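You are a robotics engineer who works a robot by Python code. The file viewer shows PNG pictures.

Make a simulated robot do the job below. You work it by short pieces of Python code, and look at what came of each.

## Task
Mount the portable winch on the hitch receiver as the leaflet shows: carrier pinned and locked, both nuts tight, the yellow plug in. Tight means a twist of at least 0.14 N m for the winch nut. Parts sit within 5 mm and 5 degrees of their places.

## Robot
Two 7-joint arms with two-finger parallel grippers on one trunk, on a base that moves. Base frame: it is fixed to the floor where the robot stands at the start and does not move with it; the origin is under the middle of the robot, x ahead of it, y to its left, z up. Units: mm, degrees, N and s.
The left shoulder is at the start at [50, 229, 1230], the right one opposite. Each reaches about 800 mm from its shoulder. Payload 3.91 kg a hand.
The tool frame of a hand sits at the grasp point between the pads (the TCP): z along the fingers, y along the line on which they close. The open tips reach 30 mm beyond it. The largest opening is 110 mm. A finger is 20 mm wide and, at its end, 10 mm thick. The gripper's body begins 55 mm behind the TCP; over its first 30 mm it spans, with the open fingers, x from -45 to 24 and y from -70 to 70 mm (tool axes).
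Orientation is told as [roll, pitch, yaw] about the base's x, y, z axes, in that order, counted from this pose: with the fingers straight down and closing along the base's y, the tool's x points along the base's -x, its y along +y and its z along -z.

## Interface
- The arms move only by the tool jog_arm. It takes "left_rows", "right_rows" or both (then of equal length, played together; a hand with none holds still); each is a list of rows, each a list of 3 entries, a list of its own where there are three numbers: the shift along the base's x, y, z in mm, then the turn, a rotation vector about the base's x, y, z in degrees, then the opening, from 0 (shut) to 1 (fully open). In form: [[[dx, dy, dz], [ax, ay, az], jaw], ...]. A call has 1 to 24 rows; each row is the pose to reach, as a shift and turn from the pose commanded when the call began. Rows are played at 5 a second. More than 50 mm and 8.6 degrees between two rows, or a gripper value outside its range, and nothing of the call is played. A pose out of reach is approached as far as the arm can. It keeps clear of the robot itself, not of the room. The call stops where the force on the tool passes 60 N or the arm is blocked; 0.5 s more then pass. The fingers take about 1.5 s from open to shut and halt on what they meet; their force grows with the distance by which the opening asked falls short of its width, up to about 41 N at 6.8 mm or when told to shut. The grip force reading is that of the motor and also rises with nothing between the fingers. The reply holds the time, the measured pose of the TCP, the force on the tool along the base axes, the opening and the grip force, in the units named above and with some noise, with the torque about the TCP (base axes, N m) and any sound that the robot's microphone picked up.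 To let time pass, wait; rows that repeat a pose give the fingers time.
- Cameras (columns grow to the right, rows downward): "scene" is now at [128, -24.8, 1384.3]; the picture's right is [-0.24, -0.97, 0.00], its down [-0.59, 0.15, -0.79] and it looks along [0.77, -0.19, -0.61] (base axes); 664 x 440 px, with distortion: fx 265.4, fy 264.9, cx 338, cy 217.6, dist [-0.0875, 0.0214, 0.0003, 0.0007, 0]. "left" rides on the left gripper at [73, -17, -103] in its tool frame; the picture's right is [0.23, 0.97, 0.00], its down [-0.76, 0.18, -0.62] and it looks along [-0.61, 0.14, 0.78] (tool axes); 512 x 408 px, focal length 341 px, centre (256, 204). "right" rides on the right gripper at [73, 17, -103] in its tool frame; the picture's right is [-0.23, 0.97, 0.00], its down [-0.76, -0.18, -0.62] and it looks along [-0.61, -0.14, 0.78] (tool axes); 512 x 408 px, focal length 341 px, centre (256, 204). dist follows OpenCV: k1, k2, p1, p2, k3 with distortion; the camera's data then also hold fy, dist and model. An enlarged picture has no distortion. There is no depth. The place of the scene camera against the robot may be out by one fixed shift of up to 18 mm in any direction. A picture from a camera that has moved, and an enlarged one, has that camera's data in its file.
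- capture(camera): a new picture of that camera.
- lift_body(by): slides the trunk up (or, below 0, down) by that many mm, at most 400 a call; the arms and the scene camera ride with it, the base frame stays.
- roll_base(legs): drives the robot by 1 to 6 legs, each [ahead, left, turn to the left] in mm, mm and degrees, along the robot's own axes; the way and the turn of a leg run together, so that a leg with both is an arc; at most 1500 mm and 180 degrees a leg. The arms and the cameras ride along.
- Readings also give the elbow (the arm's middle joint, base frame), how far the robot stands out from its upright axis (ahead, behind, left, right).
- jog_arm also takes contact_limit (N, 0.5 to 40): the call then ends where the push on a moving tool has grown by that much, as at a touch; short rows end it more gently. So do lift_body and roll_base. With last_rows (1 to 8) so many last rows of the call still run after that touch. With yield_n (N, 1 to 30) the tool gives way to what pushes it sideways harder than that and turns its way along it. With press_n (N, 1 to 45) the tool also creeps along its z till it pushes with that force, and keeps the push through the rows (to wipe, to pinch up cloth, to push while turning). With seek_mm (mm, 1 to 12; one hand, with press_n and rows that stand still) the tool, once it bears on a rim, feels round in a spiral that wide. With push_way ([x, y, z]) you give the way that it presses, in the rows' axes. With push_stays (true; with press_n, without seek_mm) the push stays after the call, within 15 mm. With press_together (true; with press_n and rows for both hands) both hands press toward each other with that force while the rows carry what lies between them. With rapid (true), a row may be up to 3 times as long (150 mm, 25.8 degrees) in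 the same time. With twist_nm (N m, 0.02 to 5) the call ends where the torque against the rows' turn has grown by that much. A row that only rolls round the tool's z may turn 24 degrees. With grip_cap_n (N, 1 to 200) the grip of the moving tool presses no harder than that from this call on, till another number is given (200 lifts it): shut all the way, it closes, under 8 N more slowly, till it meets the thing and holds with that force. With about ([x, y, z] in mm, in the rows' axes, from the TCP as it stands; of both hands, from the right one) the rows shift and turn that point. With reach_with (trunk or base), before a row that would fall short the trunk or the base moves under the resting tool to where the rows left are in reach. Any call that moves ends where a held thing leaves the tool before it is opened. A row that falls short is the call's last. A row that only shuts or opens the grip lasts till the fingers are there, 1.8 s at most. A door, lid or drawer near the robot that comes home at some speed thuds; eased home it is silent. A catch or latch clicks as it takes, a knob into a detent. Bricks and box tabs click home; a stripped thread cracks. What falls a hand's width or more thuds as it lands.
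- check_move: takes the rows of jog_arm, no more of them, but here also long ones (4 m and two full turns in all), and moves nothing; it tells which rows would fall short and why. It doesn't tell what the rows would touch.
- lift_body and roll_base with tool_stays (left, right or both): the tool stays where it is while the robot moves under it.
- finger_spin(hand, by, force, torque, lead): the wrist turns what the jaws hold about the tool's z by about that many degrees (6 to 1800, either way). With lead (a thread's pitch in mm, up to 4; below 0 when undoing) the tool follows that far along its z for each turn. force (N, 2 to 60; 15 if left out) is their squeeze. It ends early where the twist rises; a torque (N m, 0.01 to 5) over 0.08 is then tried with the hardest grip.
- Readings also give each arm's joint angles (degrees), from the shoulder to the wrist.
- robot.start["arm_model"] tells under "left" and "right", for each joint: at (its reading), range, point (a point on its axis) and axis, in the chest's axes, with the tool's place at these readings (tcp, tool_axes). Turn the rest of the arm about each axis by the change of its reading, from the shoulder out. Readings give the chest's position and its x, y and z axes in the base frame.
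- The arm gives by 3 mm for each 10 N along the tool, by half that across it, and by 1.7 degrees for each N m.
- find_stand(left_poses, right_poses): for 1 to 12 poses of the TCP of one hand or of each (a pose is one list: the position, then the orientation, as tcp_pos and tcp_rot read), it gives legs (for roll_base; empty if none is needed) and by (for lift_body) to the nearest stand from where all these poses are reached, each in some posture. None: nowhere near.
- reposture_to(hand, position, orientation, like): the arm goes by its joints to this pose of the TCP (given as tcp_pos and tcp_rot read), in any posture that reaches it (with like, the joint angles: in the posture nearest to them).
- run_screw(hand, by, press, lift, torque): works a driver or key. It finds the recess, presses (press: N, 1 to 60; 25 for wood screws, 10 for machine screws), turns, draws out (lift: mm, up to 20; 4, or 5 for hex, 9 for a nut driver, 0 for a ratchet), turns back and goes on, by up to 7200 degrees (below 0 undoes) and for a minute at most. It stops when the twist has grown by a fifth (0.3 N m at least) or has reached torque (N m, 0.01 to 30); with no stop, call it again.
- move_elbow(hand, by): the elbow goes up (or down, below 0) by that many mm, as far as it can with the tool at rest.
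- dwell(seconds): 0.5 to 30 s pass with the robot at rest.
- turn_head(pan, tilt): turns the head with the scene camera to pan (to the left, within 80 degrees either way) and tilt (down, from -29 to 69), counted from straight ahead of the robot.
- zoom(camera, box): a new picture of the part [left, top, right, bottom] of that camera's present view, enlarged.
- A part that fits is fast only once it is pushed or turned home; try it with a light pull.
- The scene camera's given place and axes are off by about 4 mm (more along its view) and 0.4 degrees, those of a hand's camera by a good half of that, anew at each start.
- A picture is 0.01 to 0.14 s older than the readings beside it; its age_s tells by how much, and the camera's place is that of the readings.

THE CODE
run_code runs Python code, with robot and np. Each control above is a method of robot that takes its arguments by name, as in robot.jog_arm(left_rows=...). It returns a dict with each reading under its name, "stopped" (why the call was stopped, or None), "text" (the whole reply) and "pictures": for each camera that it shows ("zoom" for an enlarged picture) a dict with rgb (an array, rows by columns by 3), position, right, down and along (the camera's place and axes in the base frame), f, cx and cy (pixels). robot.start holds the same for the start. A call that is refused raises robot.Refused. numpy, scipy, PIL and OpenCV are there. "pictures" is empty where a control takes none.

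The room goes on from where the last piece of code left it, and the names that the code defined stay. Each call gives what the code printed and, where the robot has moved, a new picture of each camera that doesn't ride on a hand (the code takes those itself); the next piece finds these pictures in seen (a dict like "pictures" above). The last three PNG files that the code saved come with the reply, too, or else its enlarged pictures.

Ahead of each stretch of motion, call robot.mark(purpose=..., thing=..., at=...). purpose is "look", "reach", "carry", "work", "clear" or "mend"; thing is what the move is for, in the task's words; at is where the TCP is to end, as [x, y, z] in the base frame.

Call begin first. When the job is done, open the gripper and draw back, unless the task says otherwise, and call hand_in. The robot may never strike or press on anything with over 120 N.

Request:
begin()

```text
The code runs in /workdir/runs/start0.
t: 0.0
left_tcp_pos: [414.6, 34.4, 1266.8]
left_tcp_rot: [0.0, 0.0, 0.1]
left_contact_force: [-0.5, -0.5, -0.8]
left_moment: [-0.03, -0.04, -0.01]
left_opening: 110.0
left_gripper_force: 0.0
left_joint angles: [122.0, 18.3, -90.3, 86.7, 120.2, -101.0, 71.3]
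left_elbow: [306.0, 307.4, 1387.2]
right_tcp_pos: [361.1, -292.9, 1143.3]
right_tcp_rot: [0.1, 0.0, -0.2]
right_contact_force: [0.5, 0.7, -0.6]
right_moment: [-0.01, 0.0, -0.02]
right_opening: 110.0
right_gripper_force: 0.0
right_joint angles: [-22.5, 123.0, 30.3, 121.3, 118.2, -77.8, 43.4]
right_elbow: [129.9, -482.1, 1386.9]
trunk travel left (down, up): [-450.0, 53.0]
robot x, y, heading: [-2.7, 0.8, 0.2]
stands out: [460.0, 295.0, 365.0, 558.0]
chest position: [0.0, -0.3, 1230.2]
chest axes: [[1.0, 0.0, 0.0], [0.0, 1.0, 0.0], [0.0, 0.0, 1.0]]
head pan, tilt: [-14.1, 37.7]
at 0 s; pictures: scene
```

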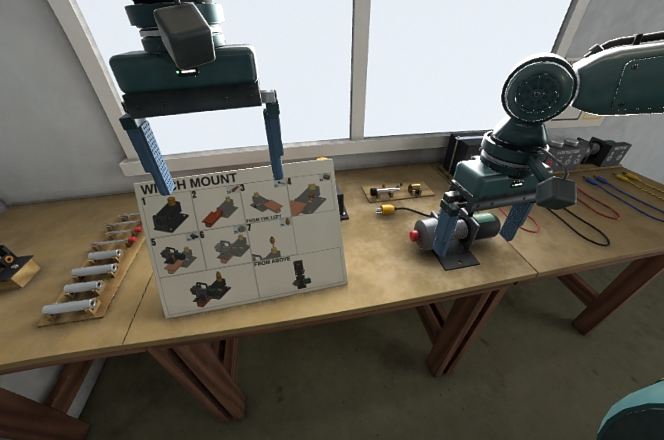

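```python
from PIL import Image
import cv2
print(robot.start.keys())
print(robot.start['arm_model'])
def save(p,name):
    Image.fromarray(p['rgb']).save(name)
r=robot.zoom(camera='scene',box=[130,155,350,320])
p=r['pictures']['zoom']; print(p['rgb'].shape, {k:v for k,v in p.items() if k!='rgb'})
save(p,'leaf.png')
```

```text
dict_keys(['stopped', 'text', 't', 'left_tcp_pos', 'left_tcp_rot', 'left_contact_force', 'left_moment', 'left_opening', 'left_gripper_force', 'left_joint angles', 'left_elbow', 'right_tcp_pos', 'right_tcp_rot', 'right_contact_force', 'right_moment', 'right_opening', 'right_gripper_force', 'right_joint angles', 'right_elbow', 'trunk travel left (down, up)', 'robot x, y, heading', 'stands out', 'chest position', 'chest axes', 'head pan, tilt', 'pictures', 'arm_model'])
{'left': {'at': [122.02, 18.28, -90.26, 86.69, 120.17, -101.02, 71.33], 'range': [[-66.0, 170.0], [-23.0, 147.0], [-147.0, 147.0], [2.0, 144.0], [-164.0, 164.0], [-115.0, 115.0], [-172.0, 172.0]], 'point': [[50.0, 164.6, 0.0], [50.0, 229.0, 0.0], [124.9, 258.2, 46.8], [304.9, 307.2, 159.3], [350.9, 225.3, 187.5], [415.0, 35.6, 226.6], [415.0, 35.6, 171.6]], 'axis': [[0.0, -1.0, 0.0], [-0.5302, 0.0, 0.8479], [-0.8051, -0.3136, -0.5035], [0.529, 0.0044, -0.8486], [-0.3144, 0.9298, -0.1912], [-0.9473, -0.3203, 0.0001], [0.0001, 0.0001, 1.0]], 'slides': [False, False, False, False, False, False, False], 'tcp': [415.0, 35.6, 36.6], 'tool_axes': [[-1.0, -0.0002, 0.0001], [-0.0002, 1.0, -0.0001], [-0.0001, -0.0001, -1.0]]}, 'right': {'at': [-22.48, 123.05, 30.28, 121.34, 118.16, -77.83, 43.39], 'range': [[-66.0, 170.0], [-23.0, 147.0], [-147.0, 147.0], [2.0, 144.0], [-164.0, 164.0], [-115.0, 115.0], [-172.0, 172.0]], 'point': [[50.0, -164.6, 0.0], [50.0, -229.0, 0.0], [69.4, -307.0, 46.9], [133.8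, -483.3, 157.4], [215.6, -430.4, 146.4], [360.7, -293.6, 103.5], [360.7, -293.6, 48.5]], 'axis': [[0.0, -1.0, 0.0], [-0.924, 0.0, 0.3824], [0.2085, -0.8382, 0.5039], [-0.1891, 0.471, 0.8616], [0.7111, 0.6708, -0.2106], [0.6863, -0.7273, 0.0004], [0.0004, -0.0002, -1.0]], 'slides': [False, False, False, False, False, False, False], 'tcp': [360.8, -293.6, -86.5], 'tool_axes': [[-1.0, 0.001, -0.0004], [0.001, 1.0, -0.0002], [0.0004, -0.0002, -1.0]]}}
(441, 664, 3) {'position': array([ 128. ,  -24.8, 1384.3]), 'right': array([-0.244 , -0.9698,  0.    ]), 'down': array([-0.5927,  0.1491, -0.7915]), 'along': array([ 0.7675, -0.1931, -0.6112]), 'f': 665.9, 'cx': 594.6, 'cy': 166.6, 'age_s': 0.023}
at 0 s; pictures: leaf.png
```

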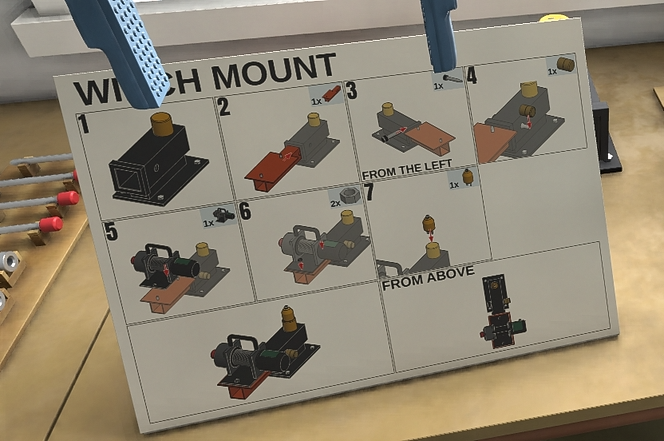

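```python
def Z(box,name=None,cam='scene'):
    p=robot.zoom(camera=cam,box=list(box))['pictures']['zoom']
    if name: save(p,name)
    return p
Z([138,180,248,240],'a.png');Z([235,168,335,232],'b.png');Z([145,222,255,282],'c.png')
```

```text
at 0 s; pictures: a.png, b.png, c.png
```

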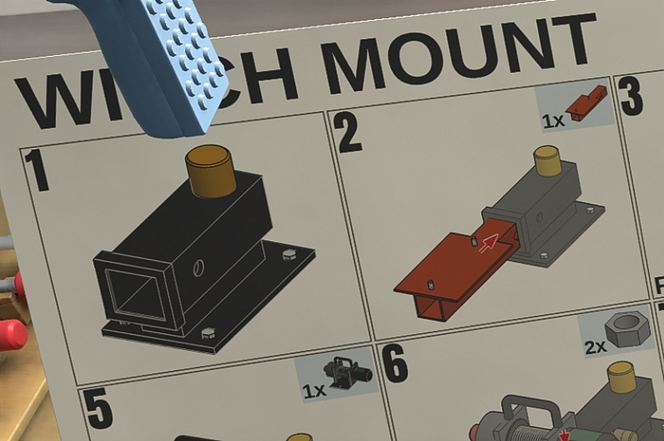

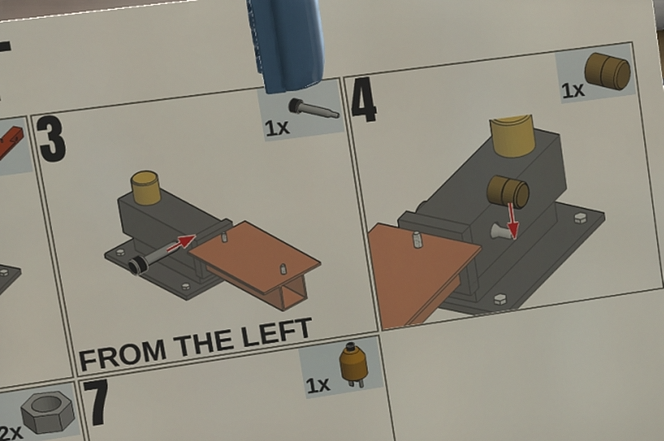

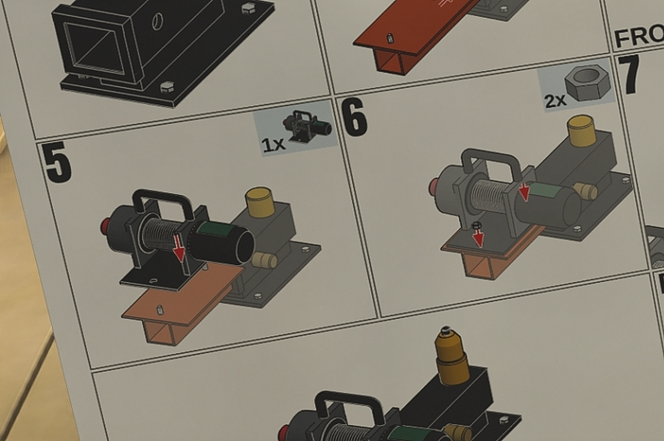

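```python
Z([235,215,325,275],'a.png');Z([175,260,255,315],'b.png');Z([260,250,340,300],'c.png')
```

```text
at 0 s; pictures: a.png, b.png, c.png
```

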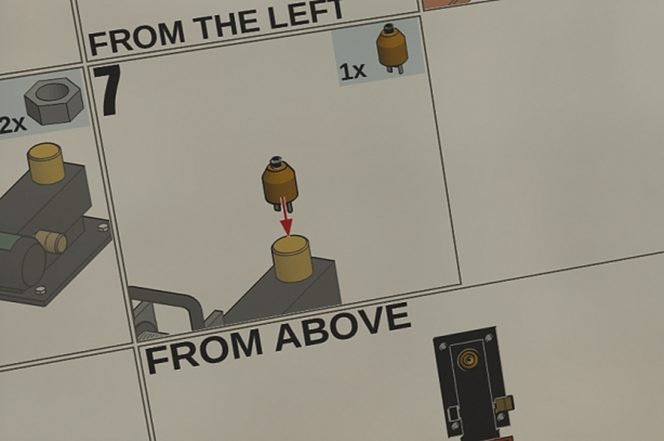

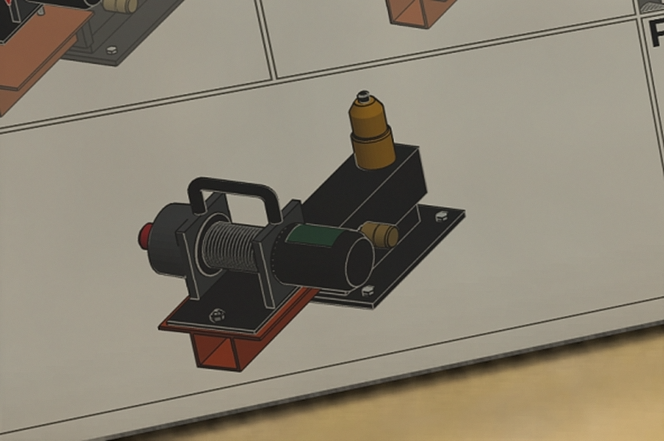

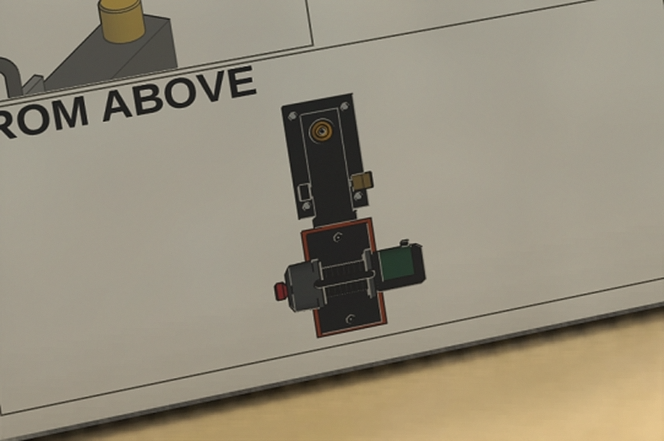

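```python
Z([310,140,450,235],'a.png');Z([390,180,540,280],'b.png');Z([0,190,180,340],'c.png')
```

```text
at 0 s; pictures: a.png, b.png, c.png
```

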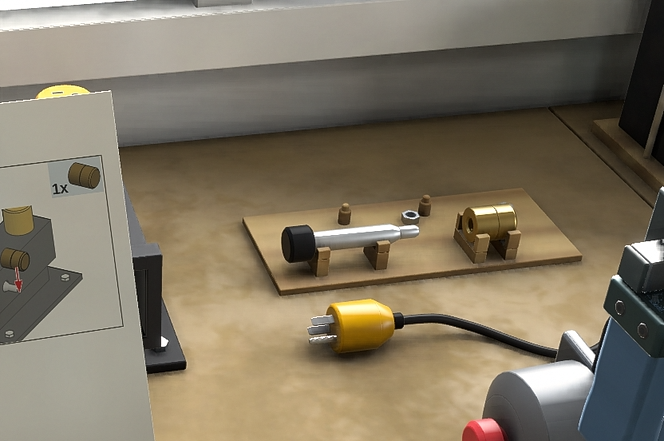

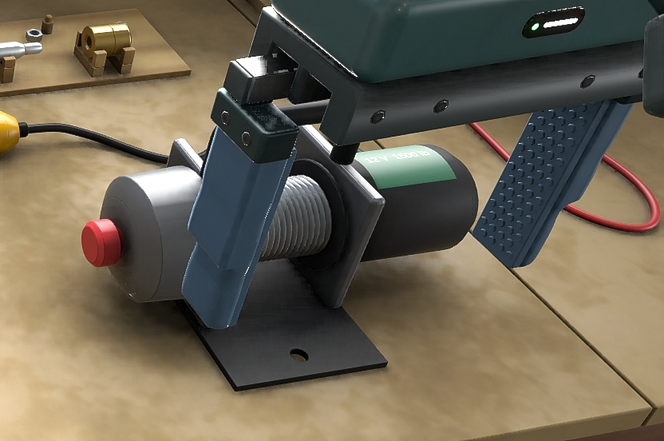

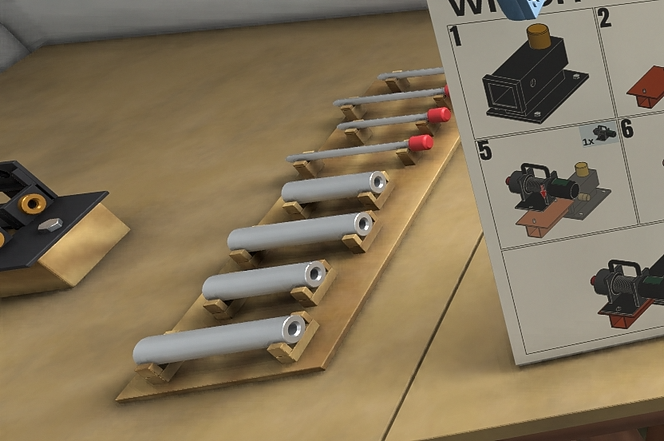

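```python
pl=robot.capture(camera='left')['pictures']['left']; save(pl,'a.png')
pr=robot.capture(camera='right')['pictures']['right']; save(pr,'b.png')
for p in (pl,pr): print({k:v for k,v in p.items() if k!='rgb'})
ps=robot.capture(camera='scene')['pictures']['scene']; print({k:v for k,v in ps.items() if k!='rgb'})
```

```text
{'position': array([ 341.1,   18.8, 1370.9]), 'right': array([-2.287e-01,  9.735e-01, -5.000e-04]), 'down': array([0.7621, 0.1793, 0.6221]), 'along': array([ 0.6057,  0.1419, -0.7829]), 'f': 340.8, 'cx': 256.0, 'cy': 204.0, 'age_s': 0.039}
{'position': array([ 286.4, -277.1, 1246.7]), 'right': array([0.2282, 0.9736, 0.    ]), 'down': array([ 0.7608, -0.1783,  0.6241]), 'along': array([ 0.6076, -0.1423, -0.7814]), 'f': 340.8, 'cx': 256.0, 'cy': 204.0, 'age_s': 0.03}
{'position': array([ 128. ,  -24.8, 1384.3]), 'right': array([-0.244 , -0.9698,  0.    ]), 'down': array([-0.5927,  0.1491, -0.7915]), 'along': array([ 0.7675, -0.1931, -0.6112]), 'f': 265.4, 'cx': 338.0, 'cy': 217.6, 'fy': 264.9, 'dist': array([-0.0875,  0.0214,  0.0003,  0.0007,  0.    ]), 'model': 'radial', 'age_s': 0.023}
at 0 s; pictures: a.png, b.png
```

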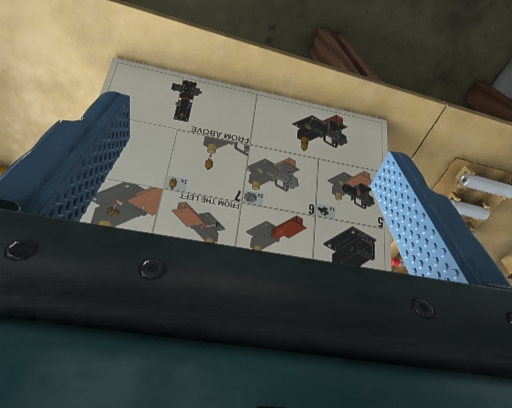

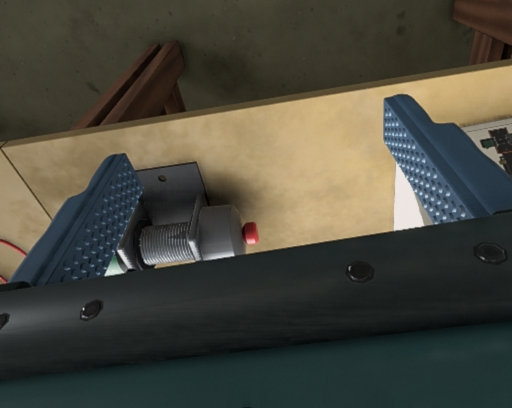

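```python
def ray(p,u,v):
    if 'dist' in p:
        K=np.array([[p['f'],0,p['cx']],[0,p['fy'],p['cy']],[0,0,1]])
        xy=cv2.undistortPoints(np.array([[[u,v]]],float),K,np.array(p['dist'])).ravel()
        x,y=xy
    else:
        x=(u-p['cx'])/p['f'];y=(v-p['cy'])/p['f']
    d=np.array(p['along'])+x*np.array(p['right'])+y*np.array(p['down'])
    return np.array(p['position'],float),d/np.linalg.norm(d)
def tri(*obs):
    A=np.zeros((3,3));b=np.zeros(3);R=[]
    for p,u,v in obs:
        o,d=ray(p,u,v);M=np.eye(3)-np.outer(d,d);A+=M;b+=M@o;R.append((o,M))
    X=np.linalg.solve(A,b)
    return X.round(1),[round(float(np.linalg.norm(M@(X-o))),1) for o,M in R]
def onz(p,u,v,z):
    o,d=ray(p,u,v);return (o+d*(z-o[2])/d[2]).round(1)
def onplane(p,u,v,P,n):
    o,d=ray(p,u,v);n=np.array(n,float);return (o+d*((np.array(P)-o)@n)/(d@n)).round(1)
def proj(p,X):
    w=np.array(X,float)-p['position'];z=w@p['along'];x=w@p['right']/z;y=w@p['down']/z
    if 'dist' in p:
        k1,k2,p1,p2,k3=p['dist'];r2=x*x+y*y;s=1+k1*r2+k2*r2*r2+k3*r2**3
        x,y=x*s+2*p1*x*y+p2*(r2+2*x*x),y*s+p1*(r2+2*y*y)+2*p2*x*y
        return np.array([p['cx']+p['f']*x,p['cy']+p['fy']*y]).round(1)
    return np.array([p['cx']+p['f']*x,p['cy']+p['f']*y]).round(1)
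zw=Z([390,180,540,280]); zl=Z([130,155,350,320]); zp=Z([310,140,450,235])
print('winch hole',tri((zw,299,355),(pr,162.5,178.5)))
print('winch corner L',tri((zw,237,388),(pr,197,162)))
print('red knob',tri((zw,92,243),(pr,257,233)))
print('leaf br',tri((zl,619,336),(pl,114,58)))
print('leaf bl',tri((zl,139,433),(pl,388,119)))
zr=Z([100,140,290,290],'a.png',cam='right')
```

```text
winch hole (array([ 516.1, -463.1,  857.7]), [0.4, 0.4])
winch corner L (array([ 499.8, -407.1,  860.5]), [0.0, 0.0])
red knob (array([ 597.2, -348.6,  909.6]), [0.6, 0.6])
leaf br (array([ 526.5, -149.8,  851.5]), [0.0, 0.0])
leaf bl (array([516.6, 271.8, 867.6]), [1.3, 1.3])
at 0 s; pictures: a.png
```

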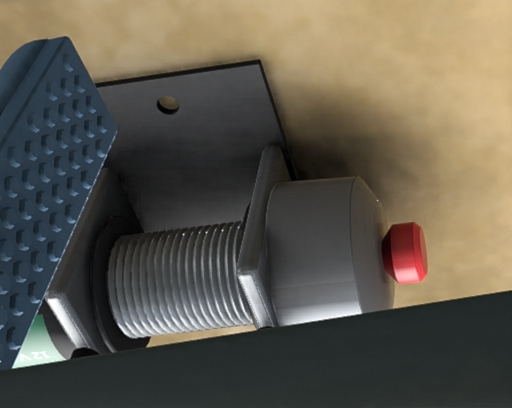

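```python
zb=855
for n,(u,v) in dict(pinhead=(298,244),pintip=(418,232),lock=(490,221),plug=(360,326),tray1=(243,218),tray2=(281,293),tray3=(582,258),tray4=(523,189),recv_base=(186,365),nut=(410,216),peg1=(345,221),peg2=(425,213)).items():
    print(n,onz(zp,u,v,zb),onz(zp,u,v,zb+25))
# leaflet
bl=onz(zl,139,433,zb);br=onz(zl,619,336,zb);print(bl,br,np.linalg.norm(bl-br))
for z in (1000,1050,1080,1100,1130,1150):
    a=onz(zl,53,75,z);b=onz(zl,580,17,z);print(z,a,b,np.linalg.norm(a-b),np.linalg.norm(a-bl),np.linalg.norm(b-br))
Z([300,140,370,230],'a.png'); Z([440,120,664,260],'b.png');Z([350,170,440,225],'c.png')
```

```text
pinhead [ 912.2 -359.1  855. ] [ 875.1 -343.3  880. ]
pintip [ 905.4 -462.8  855. ] [ 868.7 -442.1  880. ]
lock [ 906.9 -529.4  855. ] [ 870.1 -505.5  880. ]
plug [ 792.7 -364.3  855. ] [ 761.3 -348.2  880. ]
tray1 [ 962.6 -328.1  855. ] [ 923.2 -313.8  880. ]
tray2 [ 848.3 -321.6  855. ] [ 814.3 -307.6  880. ]
tray3 [ 836.1 -574.5  855. ] [ 802.7 -548.5  880. ]
tray4 [ 949.4 -583.1  855. ] [ 910.6 -556.8  880. ]
recv_base [ 778.8 -225.1  855. ] [ 748.  -215.6  880. ]
nut [ 931.  -467.1  855. ] [ 893.1 -446.2  880. ]
peg1 [ 936.8 -410.3  855. ] [ 898.6 -392.1  880. ]
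peg2 [ 932.5 -481.6  855. ] [ 894.5 -460.1  880. ]
[525.8 277.6 855. ] [ 523.9 -149.   855. ] 426.60423110888155
1000 [ 929.4  415.2 1000. ] [ 931.4 -206.9 1000. ] 622.1032149089089 450.3906304531656 436.3870529701815
1050 [ 825.1  358.  1050. ] [ 826.9 -183.2 1050. ] 541.2029933398373 366.1552266457493 361.9442498507194
1080 [ 762.6  323.6 1080. ] [ 764.2 -169.  1080. ] 492.6025984503127 329.87155075877644 329.8015918700212
1100 [ 720.8  300.7 1100. ] [ 722.3 -159.5 1100. ] 460.20244458281616 313.9802700807807 315.43273450927694
1130 [ 658.3  266.4 1130. ] [ 659.6 -145.3 1130. ] 411.7020524602713 305.4614378280833 306.6809090895617
1150 [ 616.6  243.5 1150. ] [ 617.8 -135.8 1150. ] 379.3018982288383 310.53574673457484 309.86521263284783
at 0 s; pictures: a.png, b.png, c.png
```

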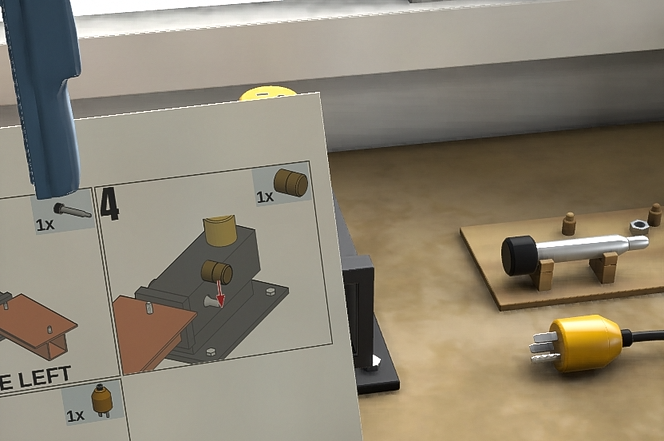

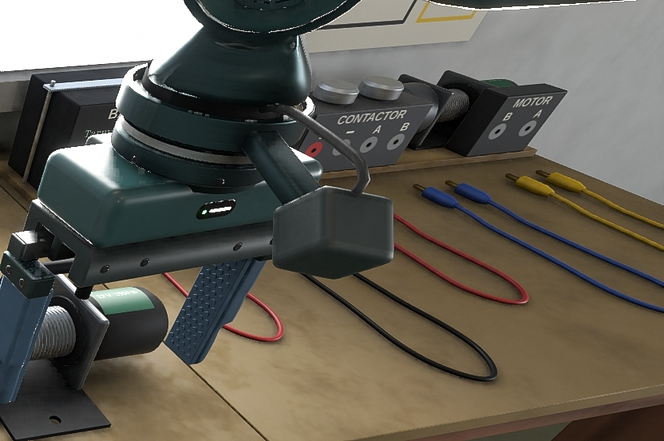

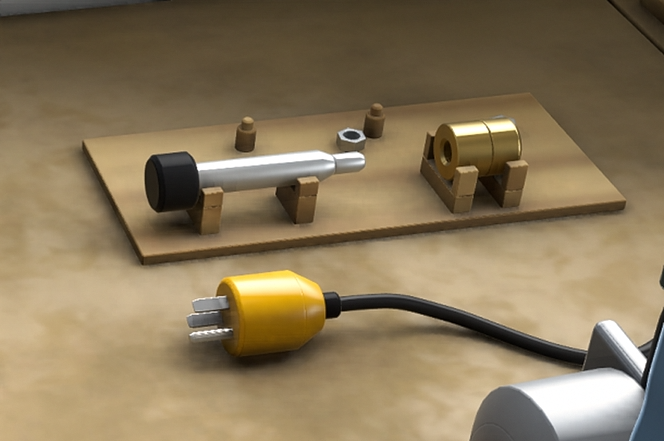

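```python
for uv in [(0,370),(122,346),(300,318),(538,274),(664,250)]: print('edge',onz(ps,*uv,855))
for uv in [(245,418),(225,422),(436,377),(428,365),(583,335),(573,325)]: print('leg',onz(ps,*uv,0))
for uv in [(30,210),(400,165)]: print('back',onz(ps,*uv,855))
Z([380,240,664,440],'a.png');Z([0,300,332,440],'b.png')
print(robot.find_stand(right_poses=[[930,-467,865,0,0,0],[870,-400,880,0,0,0],[590,-470,990,0,0,90],[950,-170,1000,0,0,0]]))
```

```text
edge [478.5 575.  855. ]
edge [476.1 354.3 855. ]
edge [460.5 -21.8 855. ]
edge [ 424.9 -647.5  855. ]
edge [  394.4 -1114.7   855. ]
leg [554.7 293.8   0. ]
leg [557.8 380.8   0. ]
leg [ 505.9 -615.3    0. ]
leg [ 569.5 -605.2    0. ]
leg [  465.9 -1545.6     0. ]
leg [  530.9 -1545.1     0. ]
back [1119.1  911.7  855. ]
back [1096.8 -552.3  855. ]
{'stopped': None, 'text': 'legs: [[225.0, -225.0, 0.0], [0.0, 0.0, 60.0]]\nby: -100.0', 'legs': [[225.0, -225.0, 0.0], [0.0, 0.0, 60.0]], 'by': -100.0, 'pictures': {}}
at 0 s; pictures: scene, a.png, b.png
```

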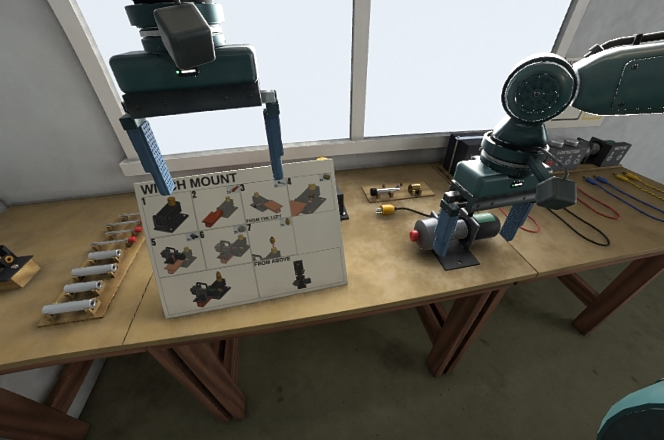

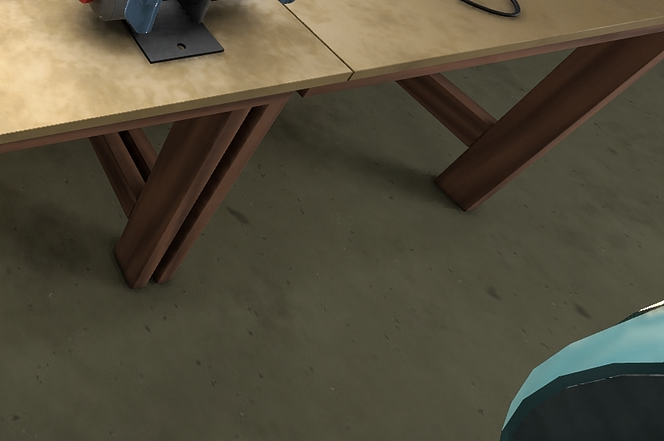

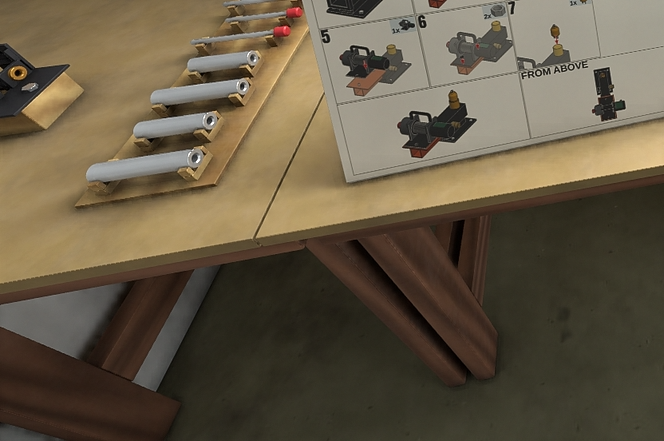

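```python
robot.mark(purpose='reach',thing='hitch receiver',at=[544,-236,1267])
r=robot.roll_base(legs=[[130,-270,0]])
print(r['text'])
```

```text
t: 3.0
left_tcp_pos: [546.2, -234.6, 1266.7]
left_tcp_rot: [-0.1, 0.0, -0.3]
left_contact_force: [0.6, -0.7, 0.5]
left_moment: [-0.04, 0.01, 0.01]
left_opening: 110.0
left_gripper_force: 0.0
left_joint angles: [122.0, 18.3, -90.3, 86.7, 120.2, -101.0, 71.3]
left_elbow: [438.1, 38.5, 1388.8]
right_tcp_pos: [489.1, -561.2, 1144.2]
right_tcp_rot: [-0.1, 0.0, -0.3]
right_contact_force: [-0.6, 1.0, -0.2]
right_moment: [-0.01, -0.01, 0.0]
right_opening: 110.0
right_gripper_force: 0.2
right_joint angles: [-22.5, 123.0, 30.3, 121.3, 118.2, -77.8, 43.4]
right_elbow: [260.1, -750.2, 1386.2]
trunk travel left (down, up): [-450.0, 53.0]
robot x, y, heading: [129.6, -267.4, -0.2]
stands out: [460.0, 295.0, 365.0, 557.0]
chest position: [129.6, -266.5, 1229.6]
chest axes: [[1.0, -0.0058, 0.0003], [0.0058, 1.0, -0.0003], [-0.0003, 0.0003, 1.0]]
head pan, tilt: [-14.1, 37.7]
at 3 s; pictures: scene
```

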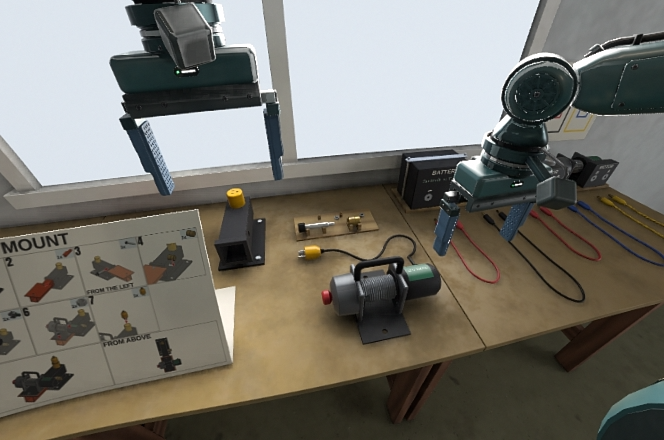

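```python
ps2=seen['scene']; print({k:v for k,v in ps2.items() if k!='rgb'})
z1=Z([185,180,305,280],'a.png');z2=Z([280,200,390,270],'b.png');z3=Z([305,225,465,350],'c.png')
```

```text
{'position': array([ 257.7, -292.2, 1384.3]), 'right': array([-2.496e-01, -9.683e-01,  2.000e-04]), 'down': array([-0.5916,  0.1523, -0.7917]), 'along': array([ 0.7666, -0.1978, -0.6108]), 'f': 265.4, 'cx': 338.0, 'cy': 217.6, 'fy': 264.9, 'dist': array([-0.0875,  0.0214,  0.0003,  0.0007,  0.    ]), 'model': 'radial', 'age_s': 0.037}
at 3 s; pictures: a.png, b.png, c.png
```

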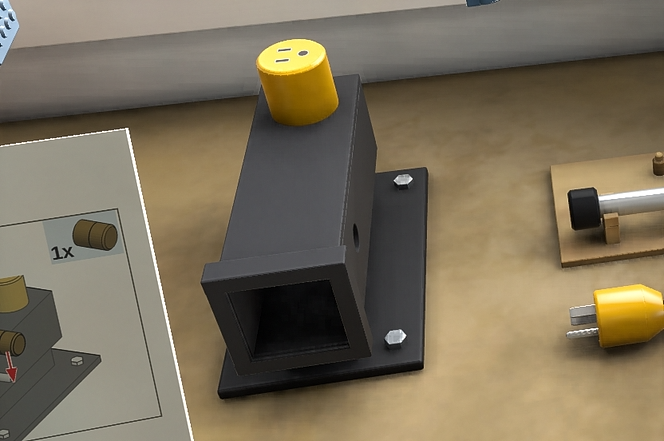

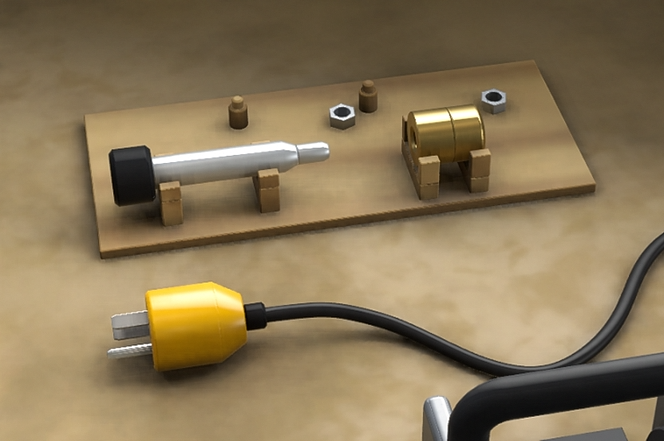

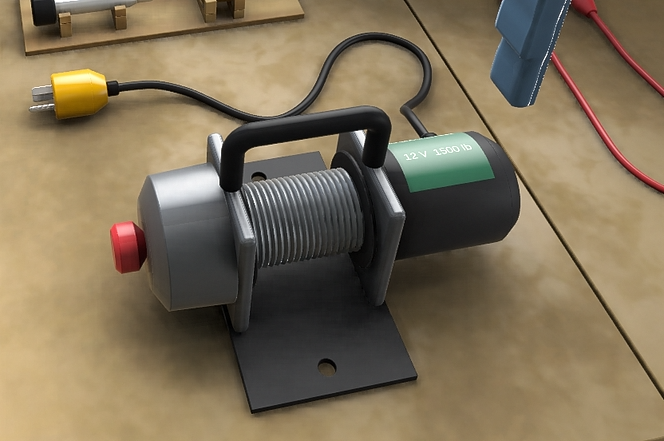

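```python
pl2=robot.capture(camera='left')['pictures']['left']; save(pl2,'a.png')
pr2=robot.capture(camera='right')['pictures']['right']; save(pr2,'b.png')
z4=Z([60,195,300,385],'c.png')
```

```text
at 3 s; pictures: a.png, b.png, c.png
```

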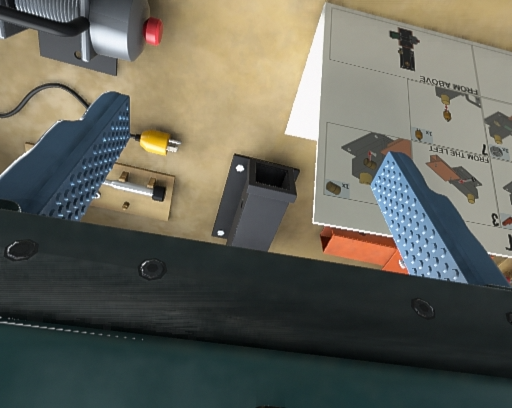

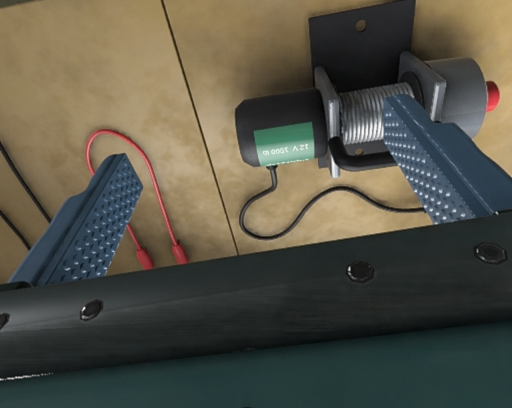

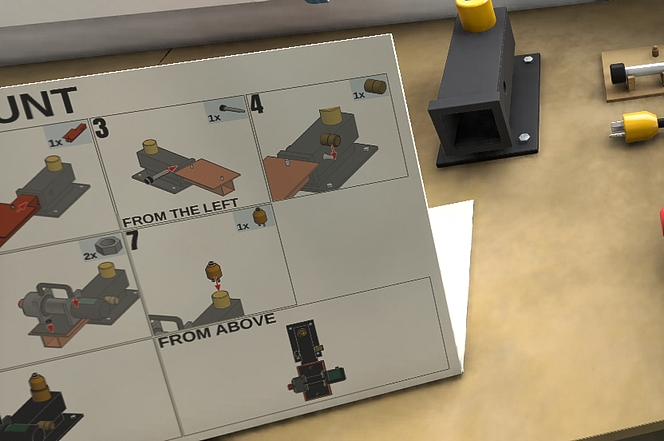

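```python
zl2=Z([195,130,345,260],'a.png',cam='left'); zl3=Z([280,180,440,300],'b.png',cam='left'); zl4=Z([80,115,200,230],'c.png',cam='left')
print('leaf top right',tri((z4,390,34),(zl,580,17),(pl2,314,224)))
print('leaf bot right',tri((z4,462,374),(zl,619,336),(pl2,327,3)))
print('leaf foot',tri((z4,473,200),(pl2,286,135)))
```

```text
leaf top right (array([ 672.5, -146.9, 1123.6]), [2.4, 1.3, 2.5])
leaf bot right (array([ 520.5, -146.3,  859.5]), [2.4, 1.6, 3.8])
leaf foot (array([ 722.2, -142.3,  847. ]), [2.0, 2.0])
at 3 s; pictures: a.png, b.png, c.png
```

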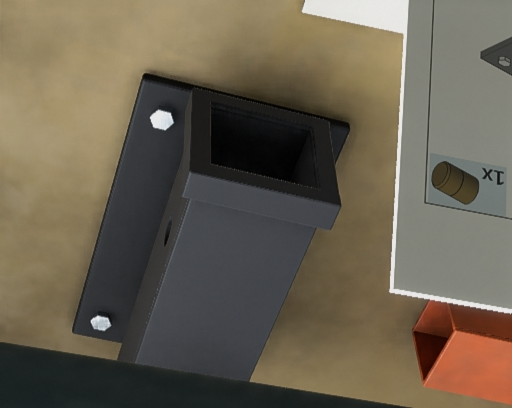

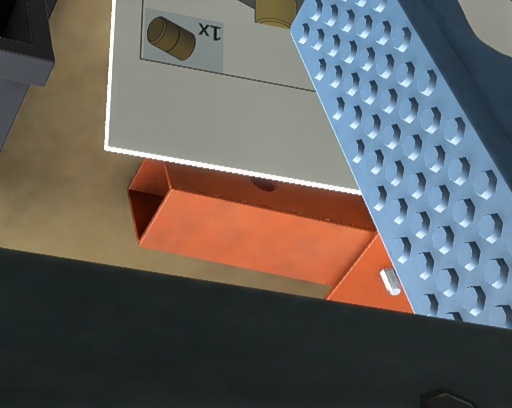

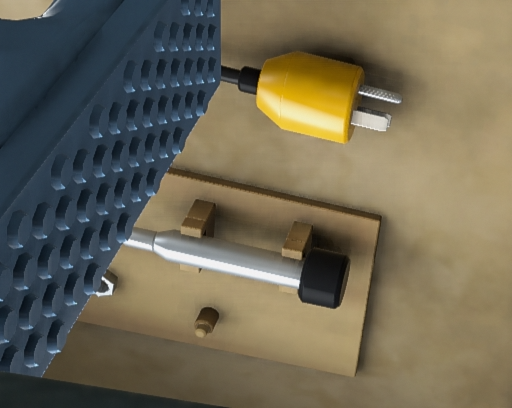

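```python
print('base FR',tri((z1,423,362),(zl2,145,75)))
print('base BR',tri((z1,427,168),(zl2,73,332)))
print('base FL',tri((z1,219,388),(zl2,349,124)))
print('bolt F',tri((z1,396,337),(zl2,161,119)))
print('bolt B',tri((z1,403,180),(zl2,100,323)))
print('collar top FR',tri((z1,347,262),(zl2,188,172)))
print('collar top FL',tri((z1,202,281),(zl2,340,204)))
print('collar top BR',tri((z1,345,245),(zl2,183,196)))
print('collar top BL',tri((z1,205,264),(zl2,333,229)))
print('collar bot FR',tri((z1,371,355),(zl2,193,88)))
print('open TR',tri((z1,330,279),(zl2,211,165)))
print('open TL',tri((z1,228,293),(zl2,316,187)))
print('open BR',tri((z1,348,346),(zl2,211,102)))
print('open BL',tri((z1,251,358),(zl2,314,124)))
print('hole',tri((z1,356,236),(zl2,167,235)))
print('tray FL',tri((z2,101,253),(zl4,381,218)),'tray BL',tri((z2,85,113),(zl4,355,376)))
print('peg',tri((z2,237,100),(zl4,202,332)))
print('pinhead',tri((z2,131,175),(zl4,324,278)))
print('plug neck',tri((z2,256,316),(zl4,249,80)))
for uv in [(171,189),(138,245),(376,231),(327,298)]: print([onz(zl3,*uv,z) for z in (900,905)])
print(onz(zl3,128,190,855),onz(zl3,388,288,905))
```

```text
base FR (array([ 768.6, -220.9,  862.3]), [1.9, 1.9])
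base BR (array([ 970.7, -231.1,  860.2]), [1.3, 1.3])
base FL (array([ 767.5, -105.8,  873.1]), [1.0, 1.0])
bolt F (array([ 793.2, -206.3,  863.7]), [0.9, 0.9])
bolt B (array([ 953.4, -214.7,  865.6]), [0.5, 0.5])
collar top FR (array([ 756.6, -197. ,  962.3]), [1.1, 1.1])
collar top FL (array([ 755.7, -123.4,  966.5]), [0.8, 0.8])
collar top BR (array([ 769.5, -196.3,  963.9]), [0.8, 0.8])
collar top BL (array([ 773. , -121.8,  963.6]), [1.2, 1.2])
collar bot FR (array([ 753.4, -196.3,  891.5]), [1.0, 1.0])
open TR (array([ 758.1, -185.6,  950.8]), [1.1, 1.1])
open TL (array([ 757.5, -133.3,  953.5]), [0.5, 0.5])
open BR (array([ 752.6, -186.2,  903. ]), [0.4, 0.4])
open BL (array([ 749.6, -134.1,  909.9]), [1.3, 1.3])
hole (array([ 827.4, -193.7,  922.2]), [0.5, 0.5])
tray FL (array([ 839.8, -316.1,  859.3]), [1.5, 1.5]) tray BL (array([ 945.6, -321.7,  864.9]), [1.7, 1.7])
peg (array([ 921.4, -400.4,  876.5]), [1.4, 1.4])
pinhead (array([ 863.2, -337. ,  885.6]), [0.8, 0.8])
plug neck (array([ 769.4, -379.1,  869. ]), [0.9, 0.9])
[array([878.9,  -5.8, 900. ]), array([874.6,  -8.4, 905. ])]
[array([928.8,  -8.6, 900. ]), array([923.9, -11.1, 905. ])]
[array([884.6, 129.7, 900. ]), array([880.2, 125.7, 905. ])]
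[array([948.7, 128. , 900. ]), array([943.6, 124. , 905. ])]
[924.9  -9.5 855. ] [926.1 157.6 905. ]
at 3 s; pictures: none, as the robot has not moved
```

```python
zt=Z([138,330,198,385])
def rectify(p,O,ex,ey,w,h,s):
    # O: 3D of top-left, ex, ey unit vectors, w,h mm, s px/mm
    U,V=np.meshgrid(np.arange(int(w*s))/s,np.arange(int(h*s))/s)
    X=np.array(O,float)+U[...,None]*np.array(ex)+V[...,None]*np.array(ey)
    W=X-p['position'];z=W@p['along'];x=W@p['right']/z;y=W@p['down']/z
    if 'dist' in p:
        k1,k2,p1,p2,k3=p['dist'];r2=x*x+y*y;sc=1+k1*r2+k2*r2*r2
        x,y=x*sc,y*sc
    return cv2.remap(p['rgb'],(p['cx']+p['f']*x).astype('f4'),(p['cy']+p['f']*y).astype('f4'),cv2.INTER_CUBIC)
TR=np.array([672.5,-146.9,1123.6]);BR=np.array([521,-146.5,858.])
ey=(BR-TR)/np.linalg.norm(BR-TR);ex=np.array([-0.004,-1,0])
im=rectify(zt,TR-ex*160+ey*205,ex,ey,110,95,8)
Image.fromarray(im).save('a.png')
print(np.linalg.norm(BR-TR))
```

```text
305.77078016056396
at 3 s; pictures: a.png
```

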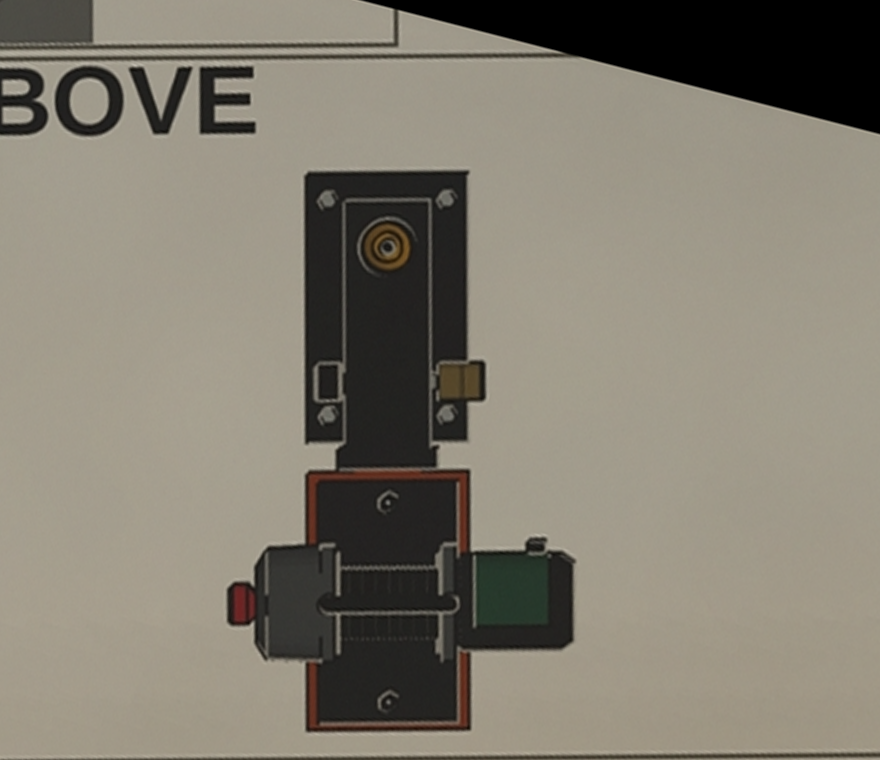

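```python
robot.mark(purpose='look',thing='gap between robot and bench',at=[546,-235,1267])
r=robot.turn_head(pan=15,tilt=62)
print(r['text'])
```

```text
t: 4.3
left_tcp_pos: [546.7, -235.1, 1266.6]
left_tcp_rot: [-0.1, 0.0, -0.3]
left_contact_force: [0.4, 0.6, 0.1]
left_moment: [-0.03, -0.01, 0.02]
left_opening: 110.0
left_gripper_force: 0.1
left_joint angles: [122.0, 18.3, -90.3, 86.7, 120.2, -101.0, 71.3]
left_elbow: [438.1, 38.5, 1388.8]
right_tcp_pos: [489.2, -562.5, 1144.2]
right_tcp_rot: [-0.1, 0.0, -0.3]
right_contact_force: [0.6, -0.3, -1.1]
right_moment: [-0.01, 0.02, -0.01]
right_opening: 110.0
right_gripper_force: 0.0
right_joint angles: [-22.5, 123.1, 30.3, 121.3, 118.2, -77.8, 43.4]
right_elbow: [260.1, -750.2, 1386.2]
trunk travel left (down, up): [-450.0, 53.0]
robot x, y, heading: [129.8, -267.7, -0.2]
stands out: [460.0, 295.0, 365.0, 558.0]
chest position: [130.8, -267.5, 1229.9]
chest axes: [[1.0, -0.0059, 0.0], [0.0059, 1.0, 0.0], [0.0, 0.0, 1.0]]
head pan, tilt: [14.9, 62.0]
at 4 s; pictures: scene
```

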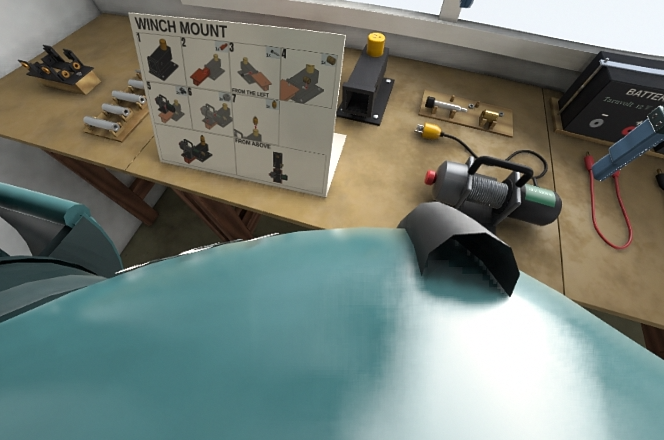

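```python
ps3=seen['scene']
for x in (800,850,900,950,1000,1050):
    print(x,robot.find_stand(left_poses=[[x,-40,900,0,0,0]],right_poses=[[x,-490,900,0,0,0]])['text'].replace('\n',' '))
for x in (900,950,1000,1050):
    print(x,robot.find_stand(left_poses=[[x,110,890,0,0,90]])['text'].replace('\n',' '))
z5=Z([10,20,210,170],'a.png')
for uv in [(100,316),(37,327),(145,240),(120,215)]: print(onz(ps,*uv,857))
```

```text
800 legs: [[150.0, 0.0, 0.0]] by: 0.0
850 legs: [[150.0, 0.0, 0.0]] by: -100.0
900 legs: [[150.0, 0.0, 0.0]] by: -100.0
950 legs: None by: None
1000 legs: None by: None
1050 legs: None by: None
900 legs: [[150.0, 300.0, 0.0], [0.0, 0.0, -30.0]] by: -100.0
950 legs: [[150.0, 300.0, 0.0], [0.0, 0.0, -30.0]] by: -100.0
1000 legs: [[150.0, 375.0, 0.0], [0.0, 0.0, -90.0]] by: -100.0
1050 legs: [[150.0, 375.0, 0.0], [0.0, 0.0, -90.0]] by: -100.0
[563.8 432.1 857. ]
[564.8 564.3 857. ]
[825.5 408.  857. ]
[990.6 542.9 857. ]
at 4 s; pictures: scene, a.png
```

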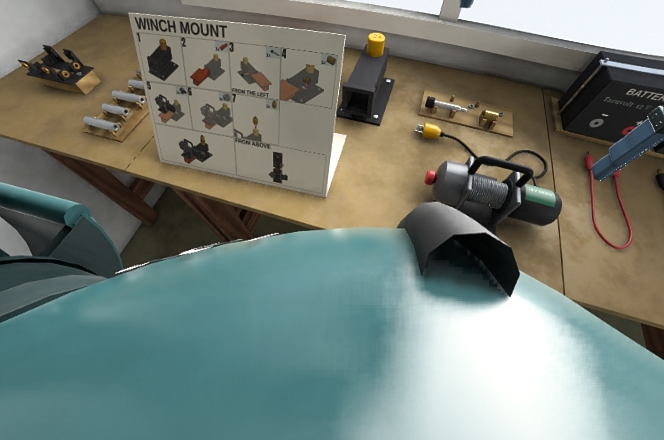

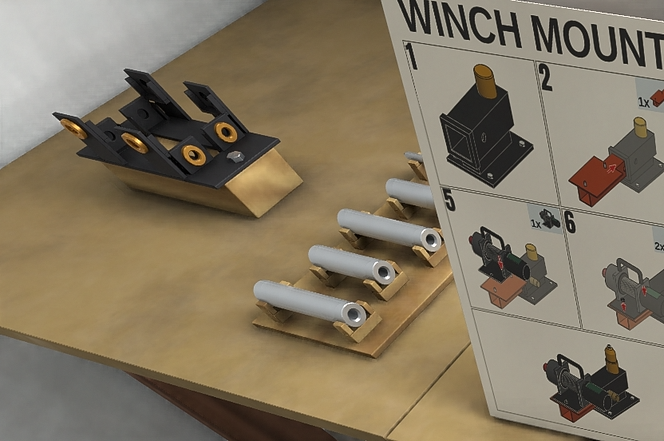

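```python
from scipy.spatial.transform import Rotation as Rot, Slerp
from scipy.optimize import least_squares
R0=np.diag([-1.,1,-1])
S=dict(r)   # last readings
def upd(r):
    for k,v in r.items():
        if k not in('pictures',): S[k]=v
    return r
def Rrpy(rpy): return Rot.from_euler('xyz',rpy,degrees=True).as_matrix()@R0
def rpyR(R): return Rot.from_matrix(R@R0.T).as_euler('xyz',degrees=True)
def pose(h): return np.array(S[h+'_tcp_pos'],float),Rrpy(S[h+'_tcp_rot'])
def rv(v): return Rot.from_rotvec(np.array(v,float),degrees=True).as_matrix()
def Rz(a): return rv([0,0,a])
AM=robot.start['arm_model']
def fk(h,q,chest=None):
    m=AM[h];R=np.eye(3);t=np.zeros(3);pts=[]
    for i in range(7):
        p=np.array(m['point'][i]);a=np.array(m['axis'][i]);a=a/np.linalg.norm(a)
        pts.append(R@p+t)
        Ri=rv(a*(q[i]-m['at'][i]));t=t+R@(p-Ri@p);R=R@Ri
    P=R@np.array(m['tcp'])+t;T=R@np.array(m['tool_axes']).T
    if chest is None: c,A=np.array(S['chest position']),np.array(S['chest axes'])
    else: c,A=np.array(chest[:3],float),Rz(chest[3])
    return c+A@P,A@T,[c+A@p for p in pts]
print(fk('left',S['left_joint angles'])[0],S['left_tcp_pos'],S['chest axes'],S['robot x, y, heading'])
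print(fk('left',S['left_joint angles'],chest=[130.8,-267.5,1229.9,-0.3])[0])
def ik(h,P,R,q0=None,chest=None,elz=None):
    q0=np.array(S[h+'_joint angles'] if q0 is None else q0,float);rg=np.array(AM[h]['range'])
    def f(q):
        p,T,pts=fk(h,q,chest)
        e=[*(p-P),*(Rot.from_matrix(T@R.T).as_rotvec(degrees=True)*3),*((q-q0)*0.01)]
        if elz is not None: e.append((pts[3][2]-elz)*0.03)
        return e
    s=least_squares(f,np.clip(q0,rg[:,0]+1,rg[:,1]-1),bounds=(rg[:,0],rg[:,1]))
    p,T,pts=fk(h,s.x,chest)
    return s.x.round(0),round(float(np.linalg.norm(s.fun[:6])),1),pts[3].round(0),pts[5].round(0)
print(robot.check_move(left_rows=[[[100,100,-50],[0,0,-45],1]]))
```

```text
[ 545.62359291 -229.32784514 1266.19461622] [546.7, -235.1, 1266.6] [[1.0, -0.0059, 0.0], [0.0059, 1.0, 0.0], [0.0, 0.0, 1.0]] [129.8, -267.7, -0.2]
[ 546.01571879 -233.95014246 1266.19461622]
{'stopped': None, 'text': 'every row is in reach', 'every row is in reach': '', 'pictures': {}}
at 4 s; pictures: scene
```

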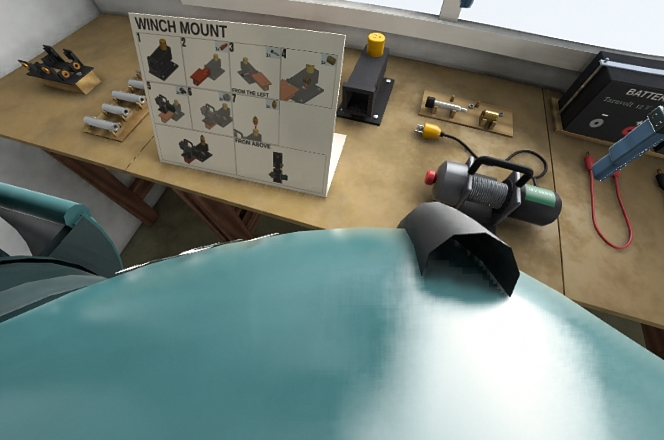

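```python
def fk(h,q,chest=None):
    m=AM[h];R=np.eye(3);t=np.zeros(3);pts=[]
    for i in range(7):
        p=np.array(m['point'][i]);a=np.array(m['axis'][i]);a=a/np.linalg.norm(a)
        pts.append(R@p+t)
        Ri=rv(a*(q[i]-m['at'][i]));t=t+R@(p-Ri@p);R=R@Ri
    P=R@np.array(m['tcp'])+t;T=R@np.array(m['tool_axes']).T
    if chest is None: c,A=np.array(S['chest position']),np.array(S['chest axes']).T
    else: c,A=np.array(chest[:3],float),Rz(chest[3])
    return c+A@P,A@T,[c+A@p for p in pts]
def Rxz(x,z):
    z=np.array(z,float);z/=np.linalg.norm(z);x=np.array(x,float);x=x-z*(x@z);x/=np.linalg.norm(x)
    return np.column_stack([x,np.cross(z,x),z])
chA=[265,-10,1230,-30]
RL=Rxz([0,1,0],[-0.4955,0,-0.8686])
q=None
for P,R in [([700,65,1175],RL),([667,65,1115],RL),([667,185,1120],RL),([800,150,1200],Rrpy([0,0,-92])),([905,105,1000],Rrpy([0,0,-92])),([905,105,887],Rrpy([0,0,-92])),([880,105,1190],Rrpy([0,0,-92]))]:
    o=ik('left',np.array(P),R,q0=q,chest=chA);q=o[0];print(P,o)
```

```text
[700, 65, 1175] (array([ 104.,   66.,  -86.,  106.,  130., -111.,  -10.]), 0.0, array([ 681.,  333., 1265.]), array([ 794.,   65., 1340.]))
[667, 65, 1115] (array([  98.,   70.,  -90.,  116.,  125., -102.,   -9.]), 0.0, array([ 671.,  350., 1247.]), array([ 761.,   65., 1280.]))
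[667, 185, 1120] (array([  99.,   91.,  -88.,  119.,  123., -114.,  -24.]), 0.0, array([ 589.,  426., 1233.]), array([ 761.,  185., 1285.]))
[800, 150, 1200] (array([ 109.,   76.,  -82.,  103.,  101., -114.,  -32.]), 0.0, array([ 647.,  376., 1263.]), array([ 800.,  150., 1390.]))
[905, 105, 1000] (array([ 86.,  63., -92.,  82.,  89., -84., -43.]), 0.0, array([ 693.,  316., 1220.]), array([ 905.,  105., 1190.]))
[905, 105, 887] (array([ 75.,  59., -95.,  75.,  87., -70., -45.]), 0.0, array([ 699.,  298., 1181.]), array([ 905.,  105., 1077.]))
[880, 105, 1190] (array([ 106.,   62.,  -84.,   83.,   95., -110.,  -40.]), 0.0, array([ 691.,  314., 1276.]), array([ 880.,  105., 1380.]))
at 4 s; pictures: none, as the robot has not moved
```

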